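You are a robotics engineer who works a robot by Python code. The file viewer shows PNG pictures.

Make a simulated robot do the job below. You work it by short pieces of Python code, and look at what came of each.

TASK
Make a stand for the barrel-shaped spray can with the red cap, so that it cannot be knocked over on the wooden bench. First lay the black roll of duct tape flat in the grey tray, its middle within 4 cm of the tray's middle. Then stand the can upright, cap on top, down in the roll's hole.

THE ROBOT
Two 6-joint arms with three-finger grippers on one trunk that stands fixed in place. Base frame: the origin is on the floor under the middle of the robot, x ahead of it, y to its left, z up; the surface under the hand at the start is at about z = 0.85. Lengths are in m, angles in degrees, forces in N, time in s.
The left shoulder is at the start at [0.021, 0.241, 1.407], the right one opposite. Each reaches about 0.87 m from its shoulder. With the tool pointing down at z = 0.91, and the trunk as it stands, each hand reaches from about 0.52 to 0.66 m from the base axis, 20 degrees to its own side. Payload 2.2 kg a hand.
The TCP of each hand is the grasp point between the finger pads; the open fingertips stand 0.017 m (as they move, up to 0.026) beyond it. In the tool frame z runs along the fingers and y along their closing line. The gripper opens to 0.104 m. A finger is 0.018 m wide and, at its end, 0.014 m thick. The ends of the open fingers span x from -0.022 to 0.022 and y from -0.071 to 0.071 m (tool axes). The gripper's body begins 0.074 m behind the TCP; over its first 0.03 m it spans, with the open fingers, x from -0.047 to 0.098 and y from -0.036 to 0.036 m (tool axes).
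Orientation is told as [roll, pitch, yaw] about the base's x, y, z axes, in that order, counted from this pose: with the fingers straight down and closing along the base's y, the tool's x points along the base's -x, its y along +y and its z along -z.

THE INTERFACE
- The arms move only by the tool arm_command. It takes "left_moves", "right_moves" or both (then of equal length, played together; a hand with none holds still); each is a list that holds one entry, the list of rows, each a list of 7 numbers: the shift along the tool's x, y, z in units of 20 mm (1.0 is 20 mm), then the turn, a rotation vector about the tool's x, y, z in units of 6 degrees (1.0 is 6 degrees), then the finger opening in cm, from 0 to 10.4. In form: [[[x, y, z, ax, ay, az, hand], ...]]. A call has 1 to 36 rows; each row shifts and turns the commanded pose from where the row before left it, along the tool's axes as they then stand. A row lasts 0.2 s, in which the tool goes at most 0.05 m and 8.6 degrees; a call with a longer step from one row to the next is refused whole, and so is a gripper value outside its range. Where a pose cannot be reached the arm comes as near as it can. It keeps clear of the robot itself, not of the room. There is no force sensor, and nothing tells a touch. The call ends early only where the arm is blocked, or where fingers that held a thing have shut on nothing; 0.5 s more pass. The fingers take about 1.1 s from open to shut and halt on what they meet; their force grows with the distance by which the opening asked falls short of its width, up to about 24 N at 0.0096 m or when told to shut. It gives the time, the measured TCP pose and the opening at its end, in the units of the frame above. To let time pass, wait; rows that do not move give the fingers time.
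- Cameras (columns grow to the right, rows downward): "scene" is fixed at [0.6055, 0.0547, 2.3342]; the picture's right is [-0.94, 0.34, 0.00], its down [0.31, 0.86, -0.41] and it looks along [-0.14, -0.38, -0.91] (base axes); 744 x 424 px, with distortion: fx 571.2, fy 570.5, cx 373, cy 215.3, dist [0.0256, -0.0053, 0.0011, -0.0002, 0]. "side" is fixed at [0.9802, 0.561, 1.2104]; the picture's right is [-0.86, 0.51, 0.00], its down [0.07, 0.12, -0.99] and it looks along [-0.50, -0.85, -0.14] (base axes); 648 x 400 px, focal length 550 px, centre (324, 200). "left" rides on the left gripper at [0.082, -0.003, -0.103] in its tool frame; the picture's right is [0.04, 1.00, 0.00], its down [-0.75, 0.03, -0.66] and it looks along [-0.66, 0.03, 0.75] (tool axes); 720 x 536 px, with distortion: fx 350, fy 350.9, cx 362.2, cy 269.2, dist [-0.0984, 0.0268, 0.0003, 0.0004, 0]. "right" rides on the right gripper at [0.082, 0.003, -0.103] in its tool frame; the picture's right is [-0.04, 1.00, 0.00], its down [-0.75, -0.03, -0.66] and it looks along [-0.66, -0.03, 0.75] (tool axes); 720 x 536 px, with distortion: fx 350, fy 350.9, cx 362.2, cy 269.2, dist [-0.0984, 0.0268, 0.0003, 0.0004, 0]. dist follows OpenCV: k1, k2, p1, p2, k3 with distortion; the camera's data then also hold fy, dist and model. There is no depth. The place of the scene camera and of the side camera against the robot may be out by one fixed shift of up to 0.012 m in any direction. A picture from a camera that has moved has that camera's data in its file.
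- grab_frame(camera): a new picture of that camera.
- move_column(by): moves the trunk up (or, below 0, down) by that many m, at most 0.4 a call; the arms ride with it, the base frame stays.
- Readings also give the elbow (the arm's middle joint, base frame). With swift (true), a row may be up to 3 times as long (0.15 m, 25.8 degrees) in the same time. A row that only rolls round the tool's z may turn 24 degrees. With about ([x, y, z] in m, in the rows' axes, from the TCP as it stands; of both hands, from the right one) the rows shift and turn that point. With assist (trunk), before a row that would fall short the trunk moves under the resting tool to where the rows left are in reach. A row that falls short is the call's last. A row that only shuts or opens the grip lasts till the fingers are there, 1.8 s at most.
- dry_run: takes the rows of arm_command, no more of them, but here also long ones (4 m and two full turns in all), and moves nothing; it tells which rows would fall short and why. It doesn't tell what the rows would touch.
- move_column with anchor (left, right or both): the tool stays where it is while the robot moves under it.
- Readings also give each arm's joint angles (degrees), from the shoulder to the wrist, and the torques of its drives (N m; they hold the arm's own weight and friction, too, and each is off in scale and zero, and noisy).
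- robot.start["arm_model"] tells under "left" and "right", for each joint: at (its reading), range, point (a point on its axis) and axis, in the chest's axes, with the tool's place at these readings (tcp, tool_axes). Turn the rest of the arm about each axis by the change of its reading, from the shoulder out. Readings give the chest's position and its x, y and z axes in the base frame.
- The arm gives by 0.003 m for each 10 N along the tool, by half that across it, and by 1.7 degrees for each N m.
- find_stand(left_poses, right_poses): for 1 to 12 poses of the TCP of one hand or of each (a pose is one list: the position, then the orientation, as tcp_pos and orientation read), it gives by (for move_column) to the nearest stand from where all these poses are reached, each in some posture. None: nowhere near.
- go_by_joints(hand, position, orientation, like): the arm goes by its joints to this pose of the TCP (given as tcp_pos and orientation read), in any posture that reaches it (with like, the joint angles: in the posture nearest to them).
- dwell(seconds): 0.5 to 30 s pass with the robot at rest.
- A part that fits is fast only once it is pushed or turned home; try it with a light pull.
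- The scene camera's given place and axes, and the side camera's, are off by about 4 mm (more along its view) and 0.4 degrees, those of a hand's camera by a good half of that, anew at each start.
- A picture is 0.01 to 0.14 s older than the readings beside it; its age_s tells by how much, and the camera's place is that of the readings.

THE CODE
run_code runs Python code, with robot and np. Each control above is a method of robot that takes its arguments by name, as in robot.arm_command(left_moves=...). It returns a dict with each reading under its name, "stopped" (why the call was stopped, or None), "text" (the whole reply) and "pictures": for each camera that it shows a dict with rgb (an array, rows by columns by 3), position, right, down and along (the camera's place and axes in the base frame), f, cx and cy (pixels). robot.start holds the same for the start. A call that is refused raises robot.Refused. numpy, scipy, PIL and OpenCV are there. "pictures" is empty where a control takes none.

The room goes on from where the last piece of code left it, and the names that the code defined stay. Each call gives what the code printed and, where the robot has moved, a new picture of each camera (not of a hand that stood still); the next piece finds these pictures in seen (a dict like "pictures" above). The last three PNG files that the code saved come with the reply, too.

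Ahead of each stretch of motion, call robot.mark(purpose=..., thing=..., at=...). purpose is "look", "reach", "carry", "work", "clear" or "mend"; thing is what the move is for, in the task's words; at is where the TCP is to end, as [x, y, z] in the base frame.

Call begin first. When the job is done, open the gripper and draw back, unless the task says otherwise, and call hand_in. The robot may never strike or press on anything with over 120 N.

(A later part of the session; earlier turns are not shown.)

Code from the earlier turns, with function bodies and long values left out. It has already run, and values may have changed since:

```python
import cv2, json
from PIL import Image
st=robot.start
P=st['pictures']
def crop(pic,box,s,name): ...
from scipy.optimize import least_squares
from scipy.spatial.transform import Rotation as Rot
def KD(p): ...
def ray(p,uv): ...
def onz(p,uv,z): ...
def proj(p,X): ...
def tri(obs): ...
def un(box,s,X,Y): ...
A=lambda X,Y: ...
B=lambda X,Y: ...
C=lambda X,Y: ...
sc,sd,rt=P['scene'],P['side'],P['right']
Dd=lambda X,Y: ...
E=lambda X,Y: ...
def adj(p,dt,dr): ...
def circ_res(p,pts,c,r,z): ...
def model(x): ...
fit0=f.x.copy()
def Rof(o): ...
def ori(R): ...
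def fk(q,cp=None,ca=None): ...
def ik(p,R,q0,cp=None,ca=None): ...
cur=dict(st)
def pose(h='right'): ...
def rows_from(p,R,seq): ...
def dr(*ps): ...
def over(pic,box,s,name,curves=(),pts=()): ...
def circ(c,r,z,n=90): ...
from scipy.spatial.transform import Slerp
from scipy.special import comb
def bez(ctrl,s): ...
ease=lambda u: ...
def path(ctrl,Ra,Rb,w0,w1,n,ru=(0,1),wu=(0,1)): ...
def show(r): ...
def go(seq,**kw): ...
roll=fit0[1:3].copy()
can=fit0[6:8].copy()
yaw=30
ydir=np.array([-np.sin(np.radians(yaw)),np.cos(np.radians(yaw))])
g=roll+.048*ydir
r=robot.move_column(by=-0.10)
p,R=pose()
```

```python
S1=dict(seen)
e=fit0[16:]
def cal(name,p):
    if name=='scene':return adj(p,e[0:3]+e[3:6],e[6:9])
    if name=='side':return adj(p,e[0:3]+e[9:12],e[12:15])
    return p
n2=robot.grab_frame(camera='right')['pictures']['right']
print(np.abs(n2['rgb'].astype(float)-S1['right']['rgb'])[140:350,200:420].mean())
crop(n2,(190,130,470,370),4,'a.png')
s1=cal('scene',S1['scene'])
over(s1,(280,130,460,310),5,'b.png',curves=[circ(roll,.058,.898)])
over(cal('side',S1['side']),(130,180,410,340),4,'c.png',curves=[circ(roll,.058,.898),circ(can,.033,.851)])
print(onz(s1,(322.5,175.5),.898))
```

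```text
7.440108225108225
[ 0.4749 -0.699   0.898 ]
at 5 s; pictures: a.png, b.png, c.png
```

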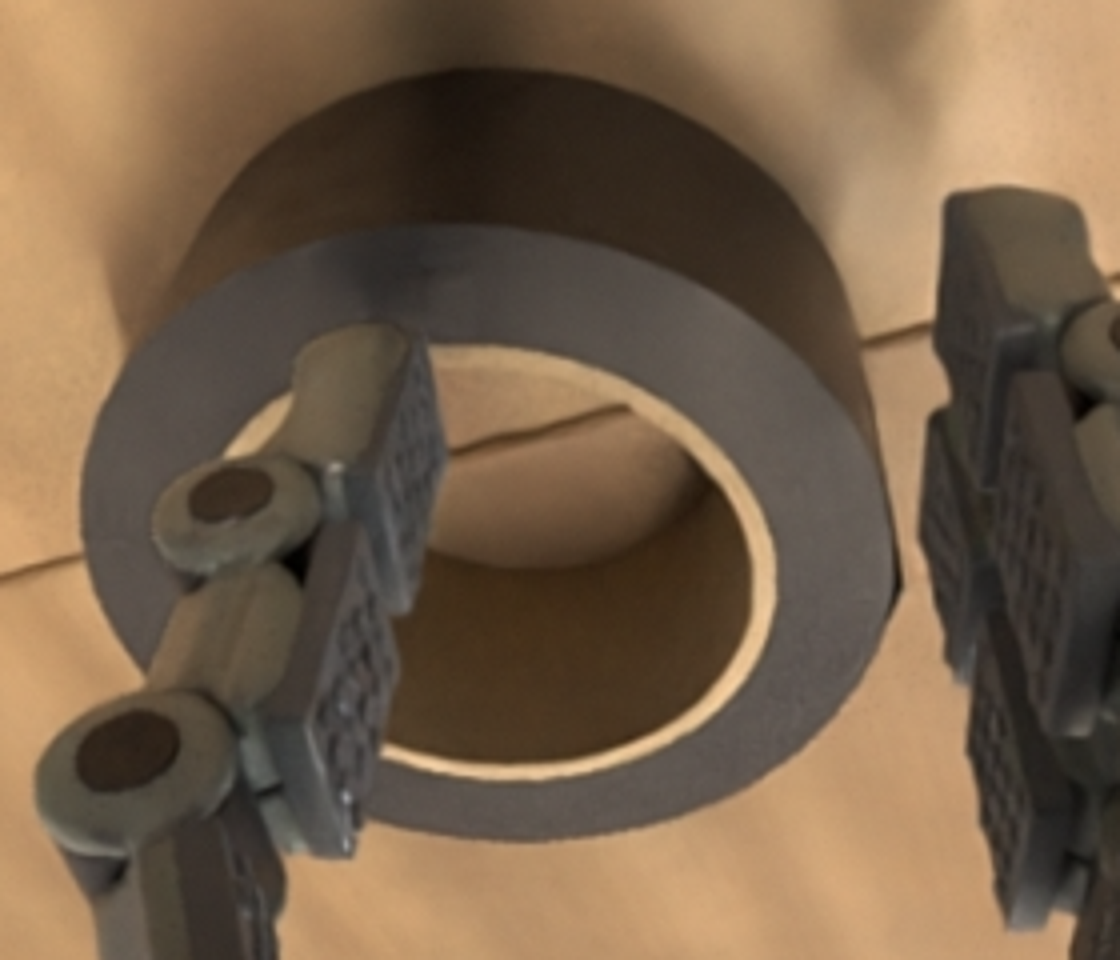

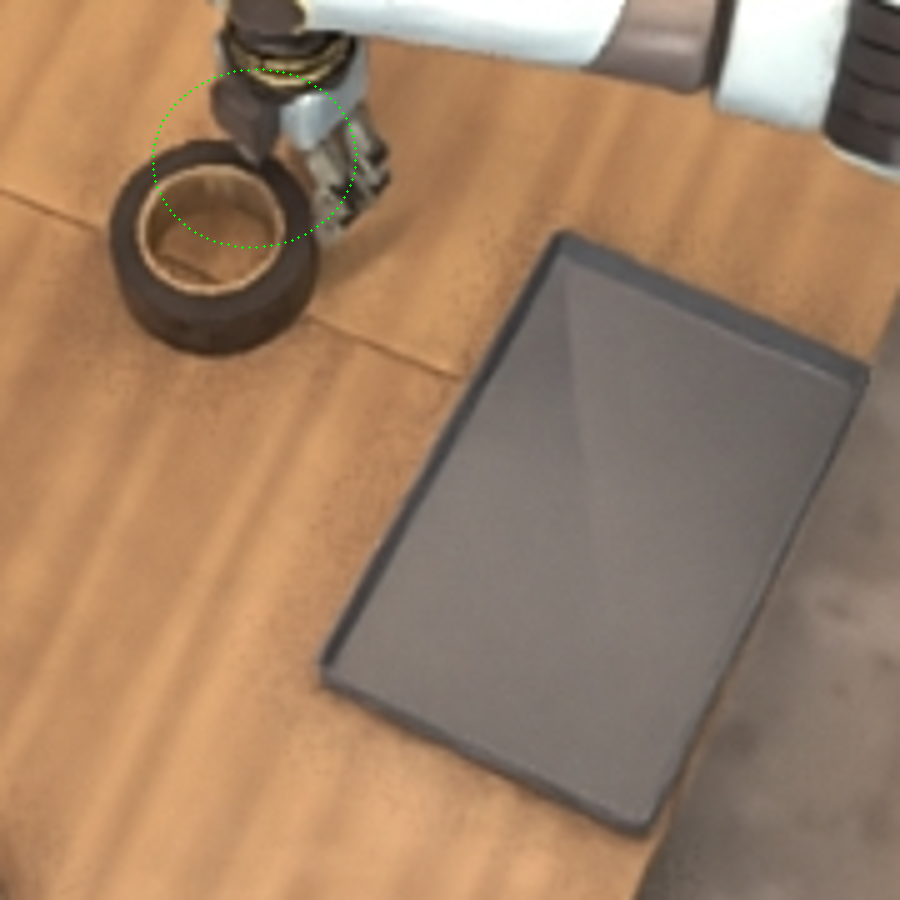

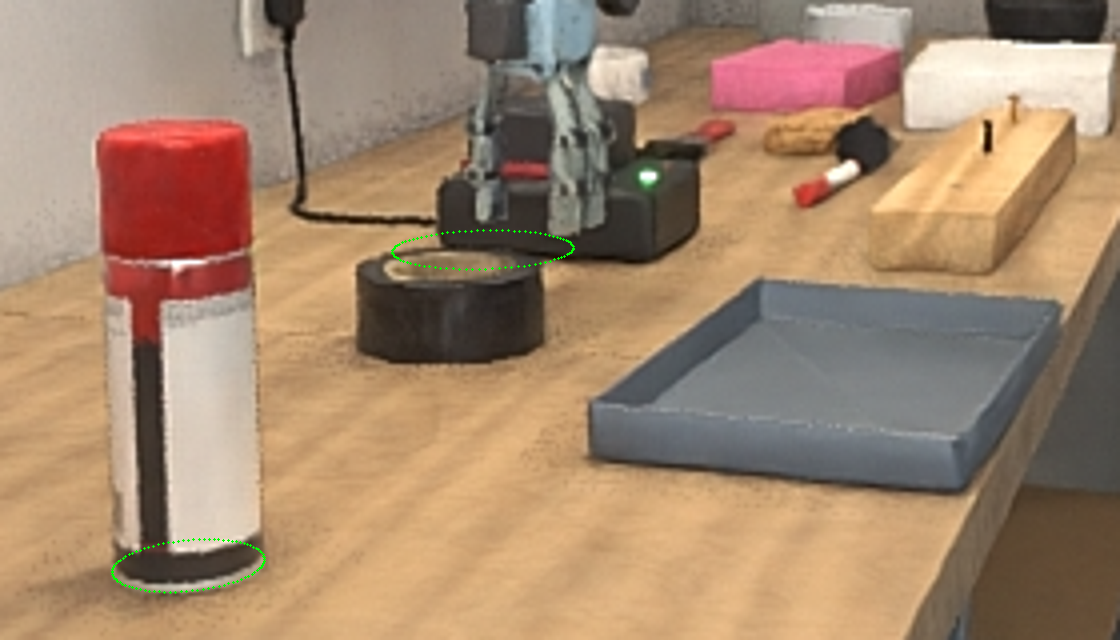

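```python
F=lambda X,Y:un((190,130),4,X,Y)
G=lambda X,Y:un((280,130),5,X,Y)
o_out=[F(80,510),F(130,358),F(250,267),F(450,225),F(620,250),F(780,345),F(868,455),F(860,665),F(750,783),F(530,842),F(400,828),F(105,620)]
o_in=[F(753,590),F(722,482),F(720,680),F(640,740),F(530,763),F(420,751)]
o_bot=[F(490,67),F(350,97),F(250,160),F(640,93),F(780,182)]
o_inbot=[F(540,569),F(450,556),F(640,543)]
def model2(x):
    r0=model(x[:-2]);zb,_,_,Ro,Ri,rh=x[:6];c=x[-2:];e=x[16:-2]
    # hand camera error is fixed in the tool
    Rz=Rot.from_euler('z',29.7,degrees=True).as_matrix()
    r=adj(n2,Rz@e[15:18],Rz@e[18:21]);s=adj(sc,e[0:3]+e[3:6],e[6:9]);d=adj(sd,e[0:3]+e[9:12],e[12:15])
    res=circ_res(r,o_out,c,Ro,zb+rh)+circ_res(r,o_in,c,Ri,zb+rh)+circ_res(r,o_bot,c,Ro,zb)+circ_res(r,o_inbot,c,Ri,zb)
    res+=list(proj(s,[c[0],c[1],zb+rh])[0]-G(212,230))+list(proj(d,[c[0],c[1],zb+rh])[0]-B(449,266))
    return np.r_[r0,np.array(res)/.8]
f2=least_squares(model2,np.r_[fit0,.475,-.699],x_scale=.01)
print(f2.x[:16],f2.x[-2:]);print(f2.x[16:-2].reshape(-1,3));print(f2.fun[-30:].round(1))
fit1=f2.x.copy()
over(n2,(190,130,470,370),4,'a.png',curves=[circ(fit1[-2:],fit1[3],fit1[0]+fit1[5]),circ(fit1[-2:],fit1[4],fit1[0]+fit1[5]),circ(fit1[-2:],fit1[3],fit1[0])])
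```

```text
[ 0.851   0.4377 -0.735   0.0577  0.0379  0.0476  0.7266 -0.3889  0.0332
  0.197   0.3284 -0.4688  0.75    0.2972  0.1976  0.0294] [ 0.4751 -0.6977]
[[ 0.0003 -0.0004 -0.0041]
 [ 0.0013  0.001   0.0006]
 [ 0.0059  0.0036 -0.0042]
 [-0.0012 -0.0012 -0.0019]
 [ 0.0055  0.0015 -0.0008]
 [-0.0007 -0.0005  0.0003]
 [ 0.0004  0.0004  0.0012]]
[-0.3 -0.1 -0.7 -0.6  0.5 -0.9 -0.  -2.  -0.2  0.5  0.5  0.9  0.1  1.2
  0.5  0.5 -0.3 -0.4  0.3 -0.6  0.   0.6  1.1  0.1  0.2 -0.9  0.2  0.3
  0.6 -0. ]
at 5 s; pictures: a.png
```

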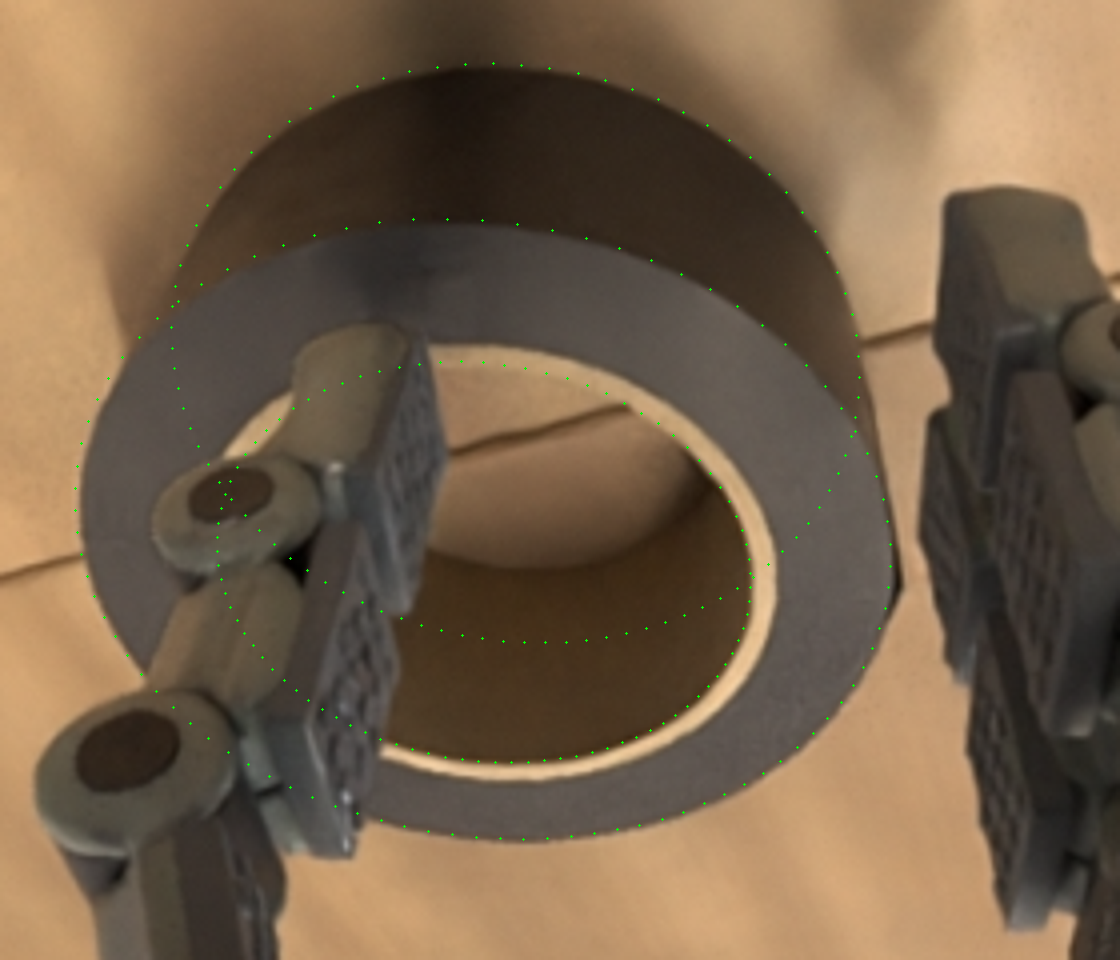

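```python
e=fit1[16:-2]
roll=np.array([.4753,-.6974]);tray=np.array([.3288,-.469]);can=np.array([.727,-.389])
g=roll+.048*ydir
robot.mark(purpose='reach',thing='black roll of duct tape',at=[float(g[0]),float(g[1]),.882])
p,R=pose()
up=[g[0],g[1],.944]
seq=path([p,up,up,up,[g[0],g[1],.882]],R,Rof([0,0,yaw]),5.2,5.2,10)
for s_ in seq:print(s_[0]-[g[0],g[1],0])
r=go(seq)
```

```text
[-0.032  -0.0327  0.9442]
[-0.0236 -0.0241  0.9441]
[-0.014  -0.0143  0.944 ]
[-0.0065 -0.0066  0.9432]
[-0.0022 -0.0023  0.9401]
[-0.0005 -0.0005  0.9326]
[-0.0001 -0.0001  0.9194]
[-0.     -0.      0.9025]
[-0.     -0.      0.8878]
[0.    0.    0.882]
stopped None
t 6.8
right_tcp_pos [0.4508, -0.6567, 0.8822]
right_orientation [-0.1, 0.1, 30.2]
right_width 0.0518
right_joint angles [35.0, 45.1, 0.0, 45.7, 36.0, -89.4, -59.9]
right_joint torques [12.45, 14.7, 2.01, 7.49, 0.08, -0.05, -0.06]
chest position [0.0054, -0.0001, 1.308]
left_tcp_pos [0.6152, 0.24, 0.9978]
at 7 s; pictures: scene, right, side
```

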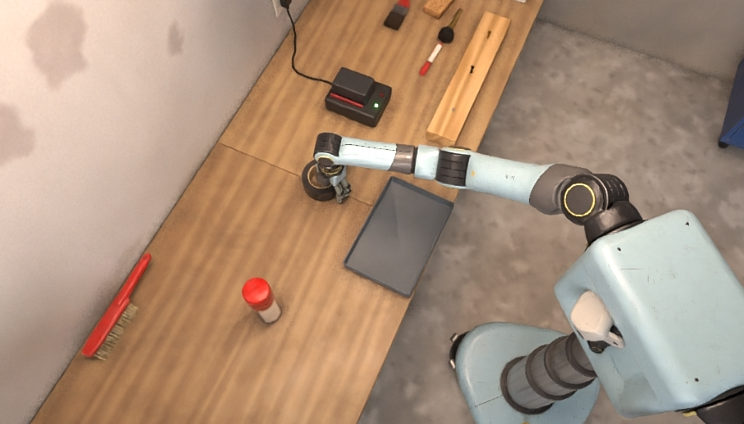

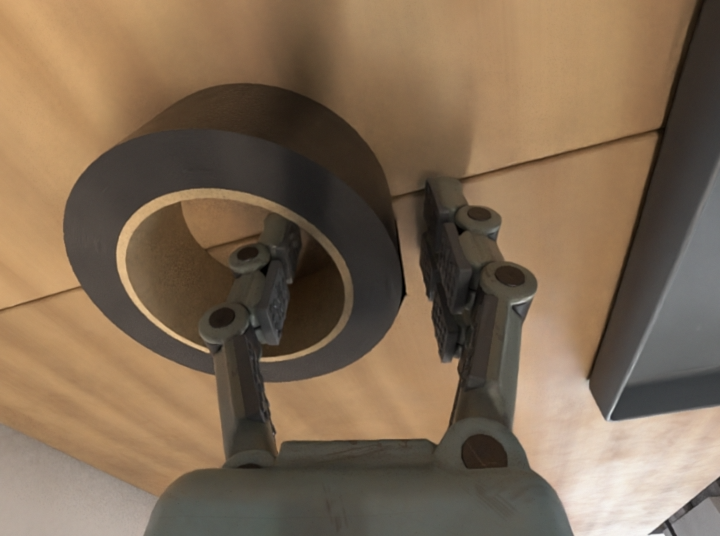

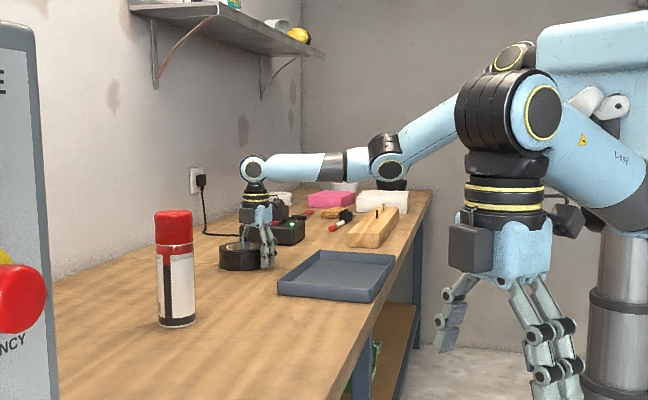

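```python
S2=dict(seen)
r=robot.arm_command(right_moves=[[[0,0,0,0,0,0,0]]]);cur.update(r);show(r)
pic=robot.grab_frame(camera='right')['pictures']['right']
over(pic,(40,60,500,420),2,'a.png',curves=[circ(roll,.0577,.8986),circ(roll,.0379,.8986),circ(roll,.0577,.851)])
```

```text
stopped None
t 7.6
right_tcp_pos [0.4519, -0.6568, 0.882]
right_orientation [0.0, 0.2, 30.2]
right_width 0.0213
right_joint angles [35.3, 45.0, 0.0, 45.1, 35.7, -89.3, -60.1]
right_joint torques [12.99, 15.19, 2.36, 6.78, -0.13, -0.06, -0.09]
chest position [0.0054, -0.0002, 1.308]
left_tcp_pos [0.6153, 0.2399, 0.9978]
at 8 s; pictures: scene, right, side, a.png
```

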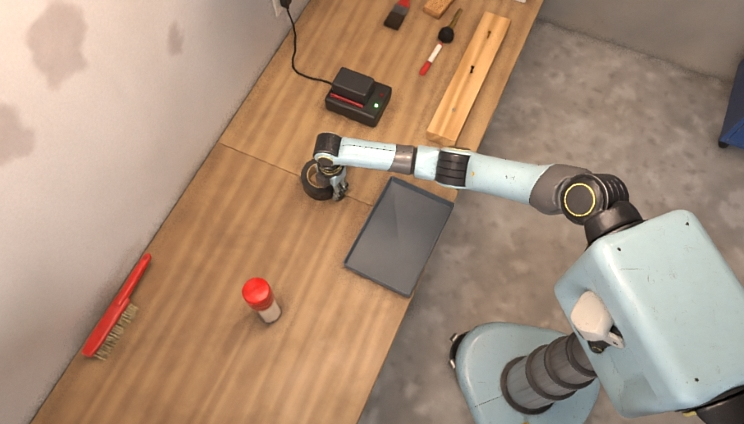

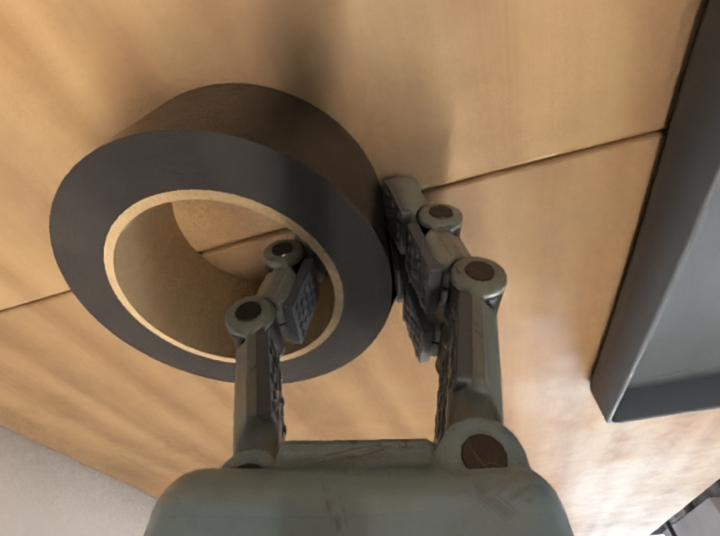

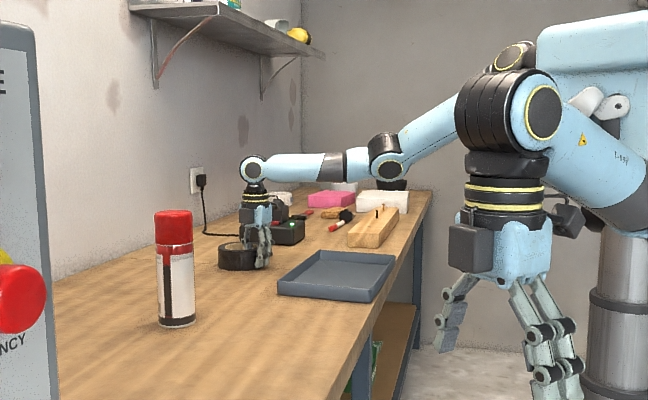

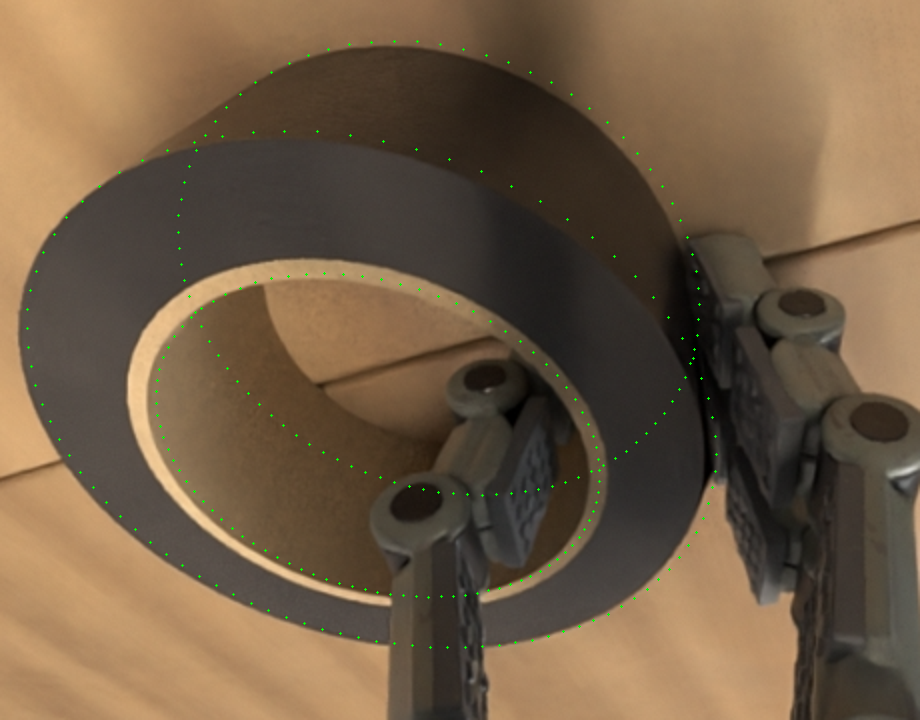

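```python
S3=dict(seen)
yaw=10;ydir=np.array([-np.sin(np.radians(yaw)),np.cos(np.radians(yaw))])
g=tray+.049*ydir
robot.mark(purpose='carry',thing='black roll of duct tape',at=[float(g[0]),float(g[1]),.885])
p,R=pose()
a=[p[0],p[1],.968];b=[g[0],g[1],.962]
seq=path([p,a,a,b,b,[g[0],g[1],.900]],R,Rof([0,0,yaw]),0,0,17,ru=(.15,.85))
for s_ in seq:print(s_[0])
r=go(seq)
```

```text
[ 0.4519 -0.6568  0.8856]
[ 0.4519 -0.6567  0.8956]
[ 0.4514 -0.6559  0.9097]
[ 0.4495 -0.6525  0.9251]
[ 0.4444 -0.6434  0.9392]
[ 0.4342 -0.6251  0.9501]
[ 0.4182 -0.5964  0.9571]
[ 0.3974 -0.5591  0.9601]
[ 0.3748 -0.5185  0.9598]
[ 0.354  -0.4812  0.9565]
[ 0.3379 -0.4524  0.9504]
[ 0.3278 -0.4342  0.9418]
[ 0.3227 -0.425   0.9313]
[ 0.3208 -0.4216  0.92  ]
[ 0.3203 -0.4208  0.9098]
[ 0.3203 -0.4207  0.9026]
[ 0.3203 -0.4207  0.9   ]
stopped None
t 11.3
right_tcp_pos [0.3188, -0.4211, 0.9008]
right_orientation [0.2, 0.0, 10.3]
right_width 0.0213
right_joint angles [-10.1, 53.7, 0.0, 117.3, 52.6, -95.3, 11.6]
right_joint torques [6.88, 12.49, 1.74, 5.57, -0.02, -0.07, -0.1]
chest position [0.0053, -0.0002, 1.308]
left_tcp_pos [0.6152, 0.2399, 0.9978]
at 11 s; pictures: scene, right, side
```

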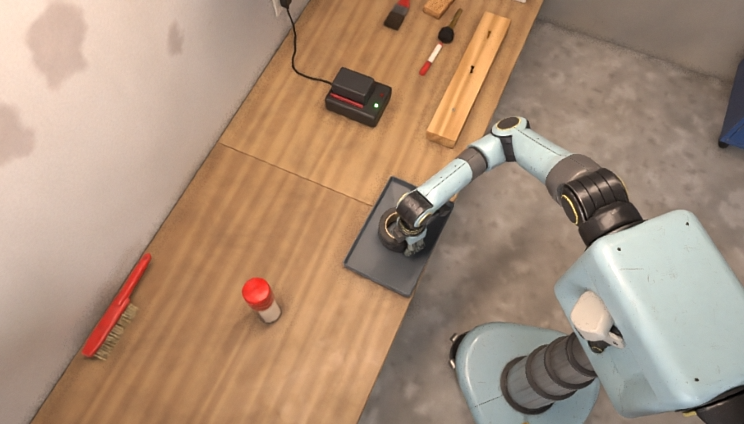

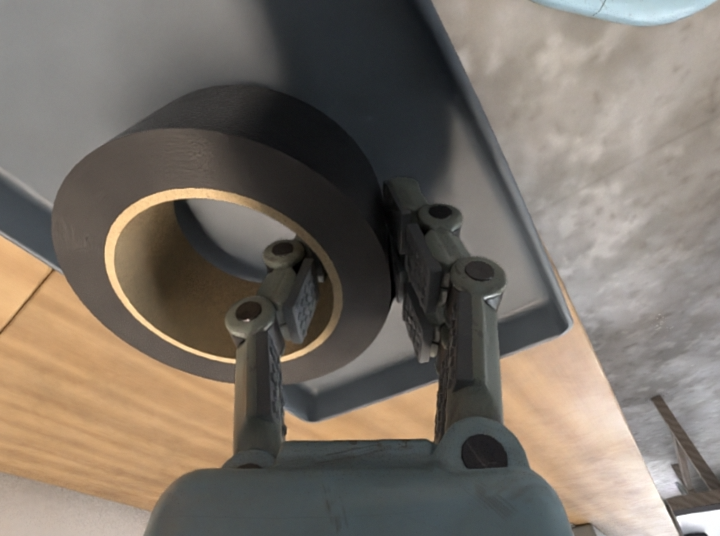

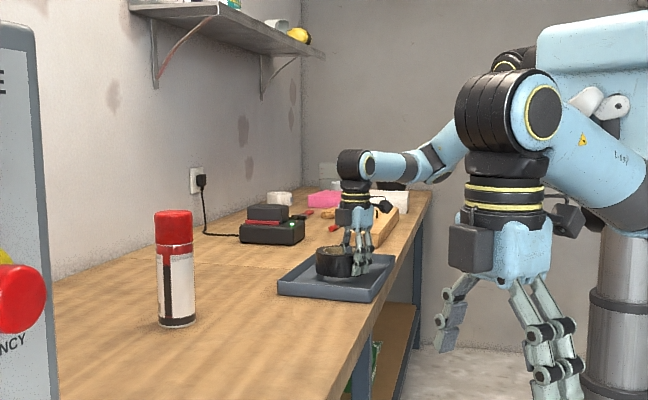

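```python
S4=dict(seen)
p,R=pose()
r=go(path([p,[g[0],g[1],.8845]],R,R,0,0,4))
S5=r['pictures']
robot.mark(purpose='clear',thing='black roll of duct tape',at=[float(g[0]),float(g[1]),.96])
r=robot.arm_command(right_moves=[[[0,0,0,0,0,0,5.4]]]);cur.update(r);show(r)
if 'right' in S5: Image.fromarray(S5['right']['rgb']).save('a.png')
```

```text
stopped None
t 12.4
right_tcp_pos [0.3196, -0.4225, 0.8858]
right_orientation [0.0, 0.2, 10.1]
right_width 0.0213
right_joint angles [-9.8, 50.3, 0.0, 115.5, 49.3, -95.8, 9.2]
right_joint torques [4.48, 11.57, 2.09, 5.23, 0.11, 0.2, -0.14]
chest position [0.005, 0.0003, 1.3081]
left_tcp_pos [0.615, 0.2403, 0.9979]
stopped None
t 13.1
right_tcp_pos [0.3206, -0.423, 0.8839]
right_orientation [0.0, -0.1, 10.1]
right_width 0.0534
right_joint angles [-10.1, 50.3, 0.0, 115.4, 49.2, -95.1, 9.1]
right_joint torques [4.81, 12.11, 1.96, 6.15, 0.08, 0.02, -0.1]
chest position [0.0052, 0.0, 1.308]
left_tcp_pos [0.6151, 0.2401, 0.9978]
at 13 s; pictures: scene, right, side
```

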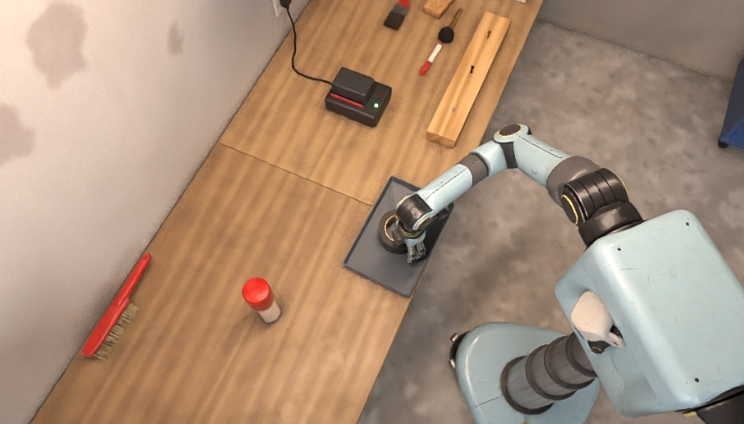

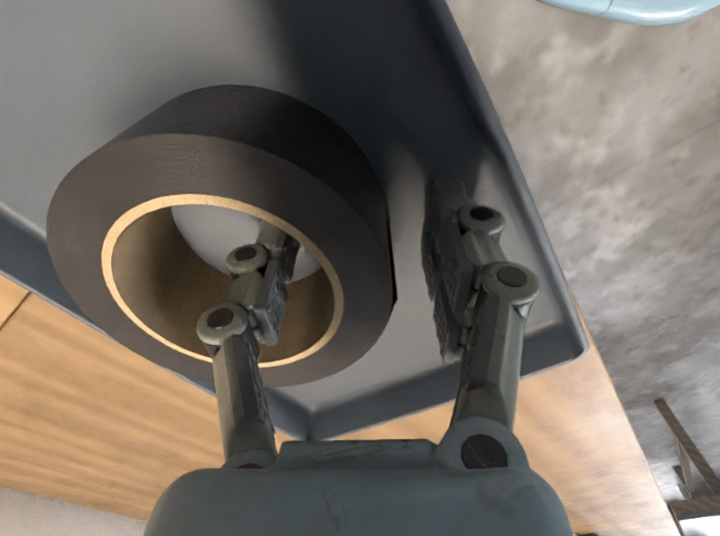

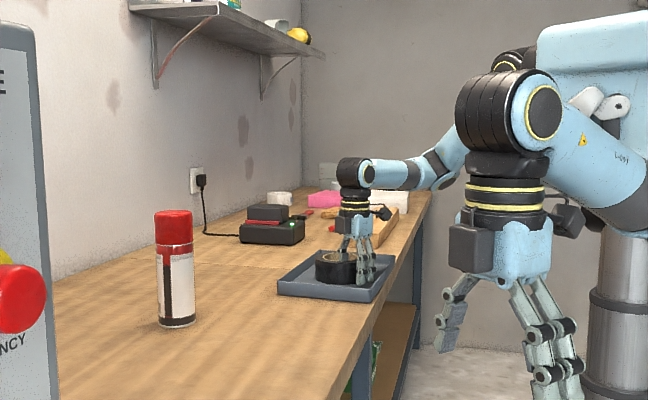

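```python
S6=dict(seen)
from scipy.ndimage import map_coordinates, gaussian_filter
def edge_ring(pic,c,r,z,sign,span=.003,thr=8):
    im=gaussian_filter(pic['rgb'][...,0].astype(float),.8);pts=[]
    for th in np.linspace(0,2*np.pi,120,endpoint=False):
        rr=np.linspace(r-span,r+span,41)
        uv=proj(pic,np.c_[c[0]+rr*np.cos(th),c[1]+rr*np.sin(th),np.full(41,z)])
        v=map_coordinates(im,[uv[:,1],uv[:,0]],order=1);gd=sign*np.gradient(v)/np.linalg.norm(uv[1]-uv[0])
        i=np.argmax(gd)
        if gd[i]>thr and 1<i<39:pts.append(uv[i])
    return np.array(pts)
def fit_ring(pic,pts,c,r,z):
    X=np.array([onz(pic,u,z) for u in pts])
    s=least_squares(lambda x:np.hypot(X[:,0]-x[0],X[:,1]-x[1])-x[2],[c[0],c[1],r],loss='cauchy',f_scale=.0003)
    return s.x,np.median(np.abs(s.fun)),len(pts)
for nm,pic,c,z in[('n2',n2,roll,.8986),('S2',S2['right'],roll,.8986),('S6',S6['right'],(.330,-.4725),.9012)]:
    for it in range(2):
        pts=edge_ring(pic,c,.0407,z,-1);o=fit_ring(pic,pts,c,.0407,z);c=o[0][:2]
    print(nm,o)
hole=c.copy()
over(pic,(40,60,600,450),2,'a.png',curves=[circ(hole,.0577,.9012),circ(hole,.0379,.9012),circ(hole,.0577,.8536)])
cp,ca=cur['chest position'],cur['chest axes']
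print(fk(cur['right_joint angles'],cp,ca)[0],ori(fk(cur['right_joint angles'],cp,ca)[1]))
for t in(62,68,75):
  for y in(-5,-15,-25,-35):
    q,er=ik(np.r_[can,.965],Rof([0,-t,y]),[30,15,0,60,0,-30,0],cp,ca);q2,er2=ik(np.r_[can,1.04],Rof([0,-t,y]),q,cp,ca);print('pick',t,y,q.round(0),round(er,3),q2.round(0))
  for y in(-20,-30,-40,-50,-60):
    q,er=ik(np.r_[hole,.968],Rof([0,-t,y]),[-30,35,0,125,-30,-60,70],cp,ca);q2,er2=ik(np.r_[hole,1.04],Rof([0,-t,y]),q,cp,ca);print('place',t,y,q.round(0),round(er,3),q2.round(0),round(er2,3))
```

```text
n2 (array([ 0.4756, -0.697 ,  0.0412]), np.float64(0.00010880639641010909), 84)
S2 (array([ 0.4757, -0.6973,  0.0415]), np.float64(8.140124395231152e-05), 110)
S6 (array([ 0.3335, -0.4718,  0.0424]), np.float64(9.956353664555828e-05), 111)
[ 0.3196 -0.4216  0.8844] [-0.04   -0.227  10.2458]
pick 62 -5 [ 33.  15.   0.  67.  15. -37.  -2.] 0.0 [ 36.  17.   0.  76.  14. -49.   1.]
pick 62 -15 [ 33.  12.   0.  67.  -5. -39.  16.] 0.0 [ 36.  13.   0.  76.  -2. -51.  14.]
pick 62 -25 [ 35.   8.   0.  65. -22. -43.  32.] 0.0 [ 38.   9.   0.  74. -17. -54.  26.]
pick 62 -35 [ 38.   4.   0.  60. -37. -47.  47.] 0.0 [ 40.   5.   0.  70. -31. -57.  38.]
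place 62 -20 [-60.  90.   0. 132. -34. -69. 125.] 0.062 [-52.  90.   0. 141. -24. -81. 115.] 0.224
place 62 -30 [-49.  73.   0. 134. -26. -68. 107.] 0.0 [-48.  90.   0. 143. -16. -86. 116.] 0.125
place 62 -40 [-36.  51.   0. 135. -24. -73.  86.] 0.0 [-44.  90.   0. 144.  -9. -90. 118.] 0.027
place 62 -50 [-28.  36.   0. 133. -28. -80.  76.] 0.0 [-26.  54.   0. 143. -16. -95.  83.] 0.0
place 62 -60 [-21.  26.   0. 131. -35. -86.  70.] 0.0 [ -16.   35.    0.  140.  -27. -101.   68.] 0.0
pick 68 -5 [ 31.  15.   0.  66.  15. -29.  -2.] 0.0 [ 33.  17.   0.  77.  14. -41.   1.]
pick 68 -15 [ 31.  11.   0.  67.  -9. -31.  20.] 0.0 [ 33.  13.   0.  77.  -5. -43.  17.]
pick 68 -25 [ 33.   7.   0.  65. -30. -36.  39.] 0.0 [ 35.   8.   0.  75. -22. -47.  30.]
pick 68 -35 [ 37.   4.   0.  60. -46. -42.  54.] 0.0 [ 38.   4.   0.  71. -37. -51.  42.]
place 68 -20 [-64.  90.   0. 130. -42. -71. 130.] 0.014 [-57.  90.   0. 140. -34. -82. 120.] 0.186
place 68 -30 [-46.  60.   0. 132. -36. -63. 100.] 0.0 [-53.  90.   0. 142. -26. -87. 120.] 0.088
place 68 -40 [-37.  44.   0. 133. -35. -68.  85.] 0.0 [-43.  76.   0. 143. -21. -87. 106.] 0.0
place 68 -50 [-29.  31.   0. 131. -38. -74.  76.] 0.0 [-27.  45.   0. 142. -28. -89.  78.] 0.0
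place 68 -60 [-22.  21.   0. 129. -45. -80.  71.] 0.0 [-18.  29.   0. 139. -37. -93.  66.] 0.0
pick 75 -5 [ 29.  15.   0.  65.  17. -19.  -4.] 0.0 [ 30.  17.   0.  76.  14. -31.   2.]
pick 75 -15 [ 30.  11.   0.  65. -19. -22.  29.] 0.0 [ 31.  12.   0.  77. -10. -34.  21.]
pick 75 -25 [ 32.   7.   0.  63. -43. -29.  51.] 0.0 [ 33.   8.   0.  75. -30. -39.  37.]
pick 75 -35 [ 35.   3.   0.  58. -59. -37.  66.] 0.0 [ 36.   4.   0.  70. -47. -45.  50.]
place 75 -20 [-54.  67.   0. 127. -53. -58. 118.] 0.0 [-61.  90.   0. 137. -45. -84. 126.] 0.133
place 75 -30 [-44.  50.   0. 129. -48. -58.  99.] 0.0 [-57.  90.   0. 140. -35. -88. 124.] 0.037
place 75 -40 [-37.  37.   0. 129. -47. -62.  87.] 0.0 [-40.  58.   0. 141. -36. -80.  93.] 0.0
place 75 -50 [-30.  26.   0. 128. -50. -68.  79.] 0.0 [-29.  37.   0. 139. -40. -82.  75.] 0.0
place 75 -60 [-23.  17.   0. 126. -55. -74.  75.] 0.0 [-20.  24.   0. 137. -48. -85.  66.] 0.0
at 13 s; pictures: a.png
```

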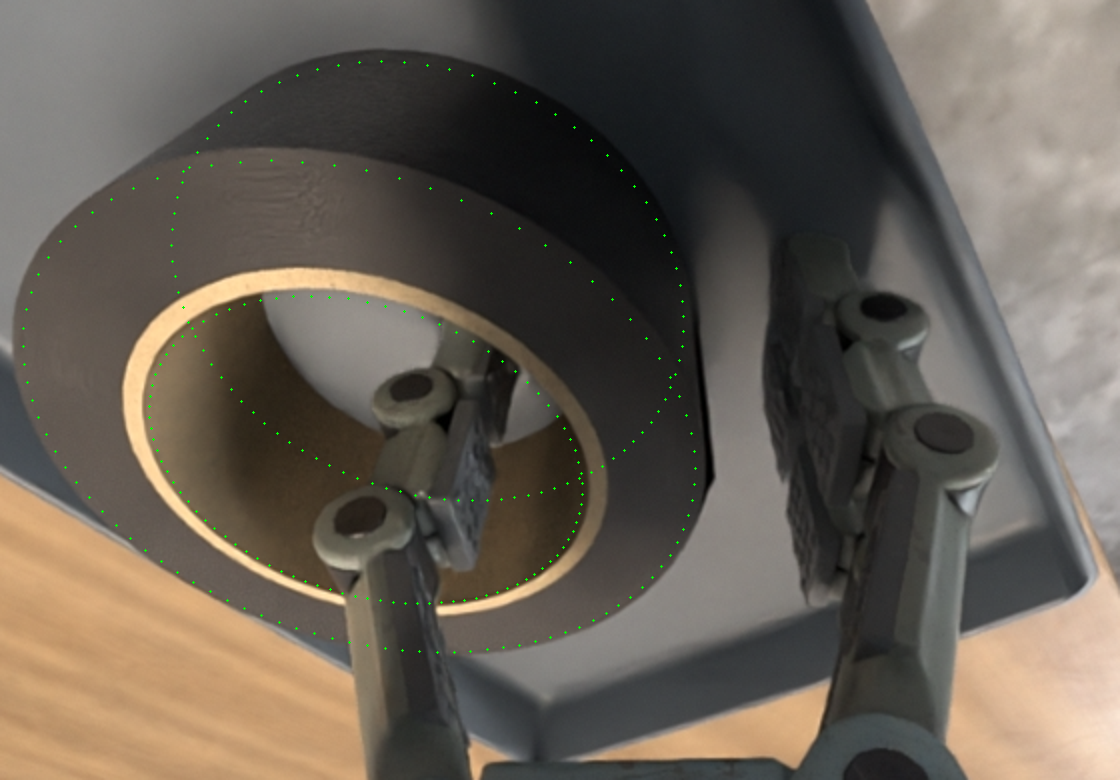

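```python
Rg=Rof([0,-68,-20]);zg=.962
tgt=np.r_[can,zg];pre=tgt-.105*Rg[:,2]
p,R=pose()
n=22
seq=path([p,[p[0],p[1],1.0],[p[0],p[1],1.03],[.45,-.36,1.05],pre-.07*Rg[:,2],pre],R,Rg,5.4,10.4,n,ru=(.2,1),wu=(.35,.7))
q=cur['right_joint angles']
for s_ in seq:
    q,er=ik(s_[0],s_[1],q,cp,ca);print(s_[0],ori(s_[1]).round(0),round(s_[2],1),q.round(0),round(er,3),round((s_[0]+s_[1]@[.11,0,-.1])[2],3))
print(robot.dry_run(right_moves=[rows_from(p,R,seq)])['text'])
Rp=Rof([0,-68,-57])
ex=seq+[(tgt,Rg,10),(tgt+[0,0,.075],Rg,6),(np.r_[.331,-.471,1.035],Rp,6),(np.r_[.331,-.471,.966],Rp,6)]
print(robot.dry_run(right_moves=[rows_from(p,R,ex)])['text'])
```

```text
[ 0.3206 -0.423   0.8868] [ 0. -0. 10.] 5.4 [-10.  51.   0. 115.  50. -95.   9.] 0.0 0.987
[ 0.3206 -0.423   0.8953] [ 0. -0. 10.] 5.4 [-10.  52.   0. 116.  51. -95.  10.] 0.0 0.995
[ 0.3207 -0.4229  0.9084] [ 0. -0. 10.] 5.4 [-10.  55.   0. 118.  54. -96.  12.] 0.0 1.008
[ 0.3212 -0.4227  0.9249] [ 0. -0. 10.] 5.4 [ -9.  58.   0. 119.  57. -96.  14.] 0.0 1.025
[ 0.3227 -0.422   0.9432] [-0. -0. 10.] 5.4 [ -8.  61.   0. 121.  60. -96.  17.] 0.0 1.043
[ 0.3261 -0.4204  0.9619] [-0. -1. 10.] 5.4 [ -8.  65.   0. 123.  63. -94.  20.] 0.0 1.059
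[ 0.3328 -0.4175  0.9796] [-1. -4.  9.] 5.4 [ -8.  68.   0. 125.  65. -92.  23.] 0.0 1.072
[ 0.344  -0.4127  0.9954] [-2. -7.  8.] 5.6 [ -6.  69.   0. 126.  64. -91.  26.] 0.0 1.082
[ 0.3606 -0.4058  1.0086] [ -2. -11.   6.] 6.2 [ -3.  66.   0. 127.  61. -93.  28.] 0.0 1.086
[ 0.383  -0.3972  1.0188] [ -3. -15.   4.] 6.9 [  2.  59.   0. 128.  54. -97.  27.] 0.0 1.086
[ 0.4106 -0.3872  1.0257] [ -4. -21.   3.] 7.5 [   6.   50.    0.  127.   45. -101.   25.] 0.0 1.08
[ 0.442  -0.3769  1.0295] [ -5. -27.   1.] 8.2 [  10.   41.    0.  126.   35. -102.   21.] 0.0 1.069
[ 0.4755 -0.3672  1.0305] [ -5. -33.  -1.] 8.8 [ 12.  32.   0. 124.  24. -99.  18.] 0.0 1.055
[ 0.5088 -0.3592  1.029 ] [ -6. -39.  -4.] 9.5 [ 14.  25.   0. 120.  15. -94.  15.] 0.0 1.038
[ 0.5399 -0.3534  1.0256] [ -6. -45.  -6.] 10.1 [ 15.  19.   0. 116.   7. -86.  13.] 0.0 1.019
[ 0.5673 -0.3501  1.0211] [ -6. -50.  -8.] 10.4 [ 15.  15.   0. 112.   1. -78.  14.] 0.0 1.0
[ 0.5899 -0.3491  1.0162] [ -5. -55. -11.] 10.4 [ 16.  12.   0. 108.  -4. -70.  16.] 0.0 0.982
[ 0.6076 -0.3499  1.0113] [ -4. -60. -13.] 10.4 [ 16.  10.   0. 104.  -9. -62.  18.] 0.0 0.966
[ 0.6205 -0.3517  1.0071] [ -3. -63. -16.] 10.4 [ 16.   9.   0. 101. -12. -56.  21.] 0.0 0.954
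[ 0.6291 -0.3537  1.004 ] [ -1. -66. -18.] 10.4 [ 17.   9.   0.  99. -15. -52.  24.] 0.0 0.944
[ 0.6339 -0.3552  1.002 ] [ -0. -67. -19.] 10.4 [ 17.   8.   0.  97. -17. -50.  26.] 0.0 0.939
[ 0.6355 -0.3557  1.0013] [  0. -68. -20.] 10.4 [ 17.   8.   0.  97. -18. -49.  26.] 0.0 0.937
every row is in reach
every row is in reach
at 13 s; pictures: scene, side
```

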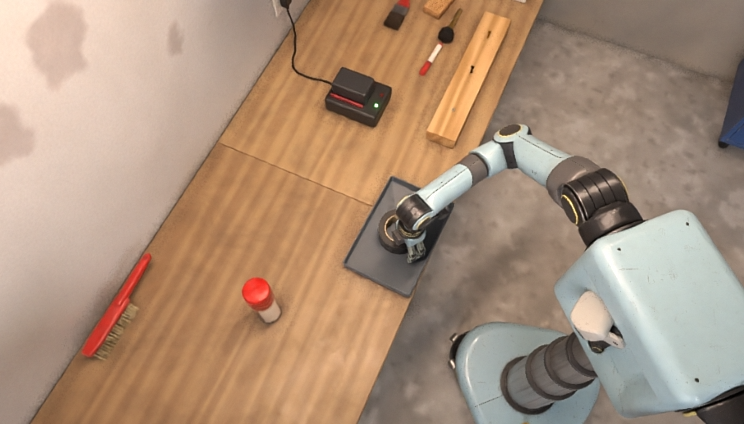

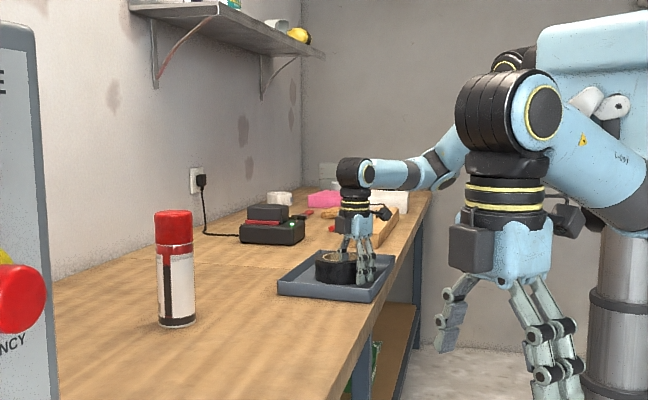

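```python
p,R=pose()
robot.mark(purpose='clear',thing='black roll of duct tape',at=[float(p[0]),float(p[1]),.955])
r=go(path([p,[p[0],p[1],.955]],R,R,5.4,5.4,5))
S7=robot.grab_frame(camera='right')['pictures']['right']
Image.fromarray(S7['rgb']).save('a.png')
if r and not r['stopped']:
    robot.mark(purpose='reach',thing='spray can with the red cap',at=[float(a) for a in tgt])
    p,R=pose()
    r=go(path([p,[p[0]+.04,p[1]+.01,1.02],pre-.09*Rg[:,2],pre],R,Rg,5.4,10.4,16,wu=(.15,.6)))
```

```text
stopped None
t 14.6
right_tcp_pos [0.3208, -0.4215, 0.9544]
right_orientation [-0.1, -0.1, 10.1]
right_width 0.0534
right_joint angles [-9.0, 64.4, 0.0, 122.4, 62.8, -94.3, 18.7]
right_joint torques [5.93, 13.31, 2.41, 3.73, 0.02, -0.11, -0.25]
chest position [0.0053, 0.0, 1.308]
left_tcp_pos [0.6151, 0.24, 0.9978]
stopped None
t 18.0
right_tcp_pos [0.6333, -0.3554, 1.0026]
right_orientation [-0.1, -68.0, -19.7]
right_width 0.1036
right_joint angles [16.5, 8.3, 0.0, 97.5, -17.3, -49.3, 25.8]
right_joint torques [12.59, 3.73, 2.39, 9.75, -0.44, 1.64, -0.07]
chest position [0.0053, 0.0, 1.308]
left_tcp_pos [0.6152, 0.24, 0.9978]
at 18 s; pictures: scene, right, side, a.png
```

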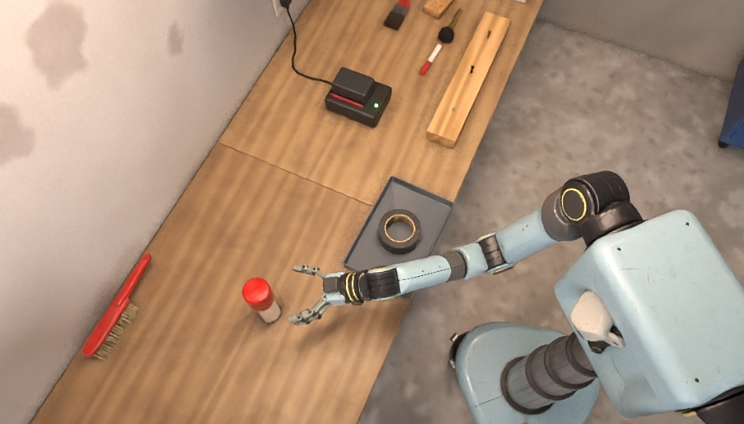

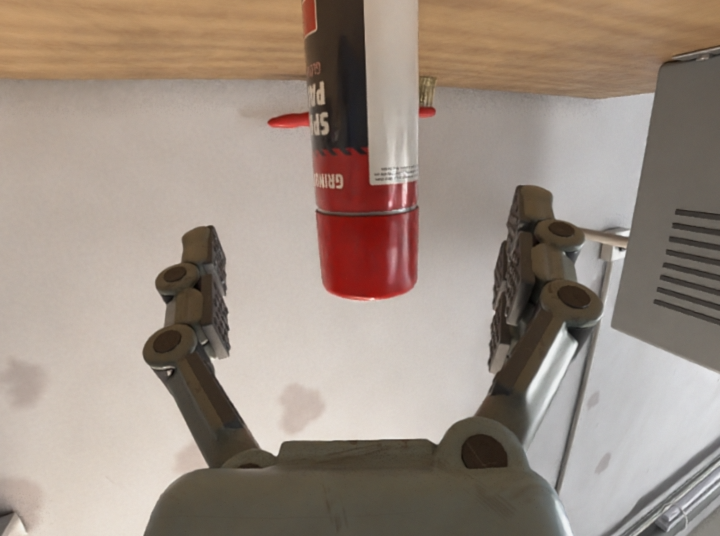

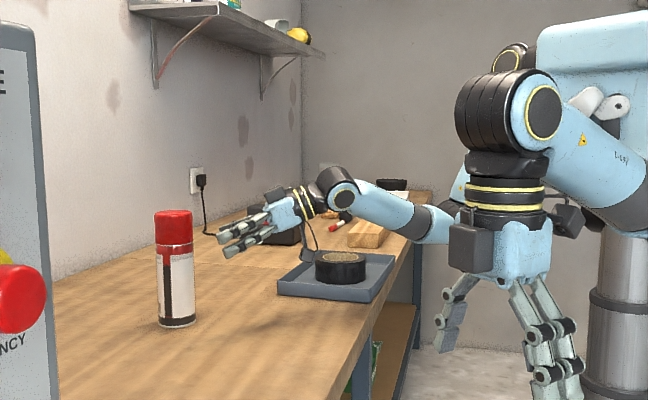

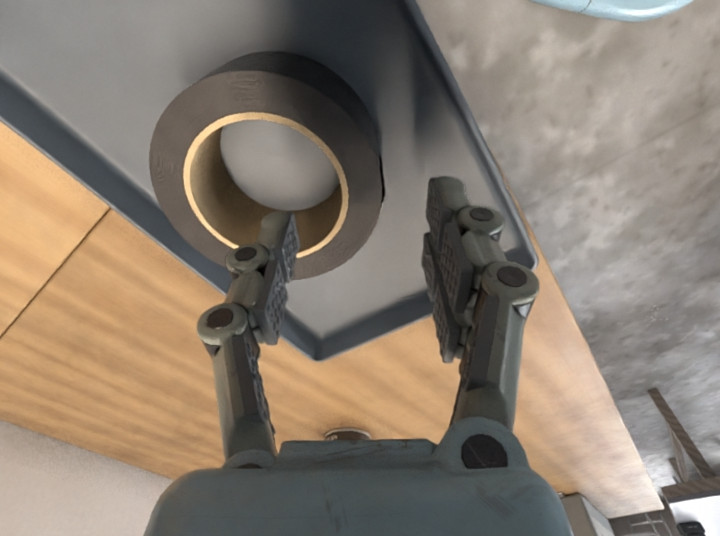

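```python
S8=dict(seen)
for z in(.901,.903,.905):
    for nm,pic in[('S6',S6['right']),('S7',S7)]:
        c=(.332,-.471)
        for it in range(3):
            pts=edge_ring(pic,c,.0412,z,-1);o=fit_ring(pic,pts,c,.041,z);c=o[0][:2]
        print(z,nm,o)
def can_sil(pic,c,r,z0,z1,n=30):
    d=np.array(c[:2])-pic['position'][:2];D=np.linalg.norm(d);u=d/D;v=np.array([-u[1],u[0]]);s=r/D;co=np.sqrt(1-s*s)
    return [np.c_[np.tile(np.array(c[:2])-r*s*u+k*r*co*v,(n,1)),np.linspace(z0,z1,n)] for k in(-1,1)]
pic=S8['right']
over(pic,(260,0,480,320),3,'a.png',curves=can_sil(pic,can,.0328,.86,1.048,60)+[circ(can,.033,.993),circ(can,.031,1.048)])
over(cal('scene',S8['scene']),(330,165,470,305),7,'b.png',curves=[circ((.331,-.471),.0577,.903),circ((.331,-.471),.0395,.903,40)])
over(cal('side',S8['side']),(270,220,410,310),7,'c.png',curves=[circ((.331,-.471),.0577,.903),circ((.331,-.471),.0395,.903,40)])
```

```text
0.901 S6 (array([ 0.3337, -0.4719,  0.0424]), np.float64(9.480442994276583e-05), 111)
0.901 S7 (array([ 0.331 , -0.4707,  0.0417]), np.float64(7.744221780080912e-05), 105)
0.903 S6 (array([ 0.3315, -0.471 ,  0.0415]), np.float64(9.429484835194596e-05), 111)
0.903 S7 (array([ 0.3298, -0.4703,  0.0412]), np.float64(0.00012402721654267146), 105)
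0.905 S6 (array([ 0.3292, -0.4702,  0.0405]), np.float64(0.00012379948360132648), 111)
0.905 S7 (array([ 0.3286, -0.4698,  0.0407]), np.float64(8.187882015539549e-05), 105)
at 18 s; pictures: a.png, b.png, c.png
```

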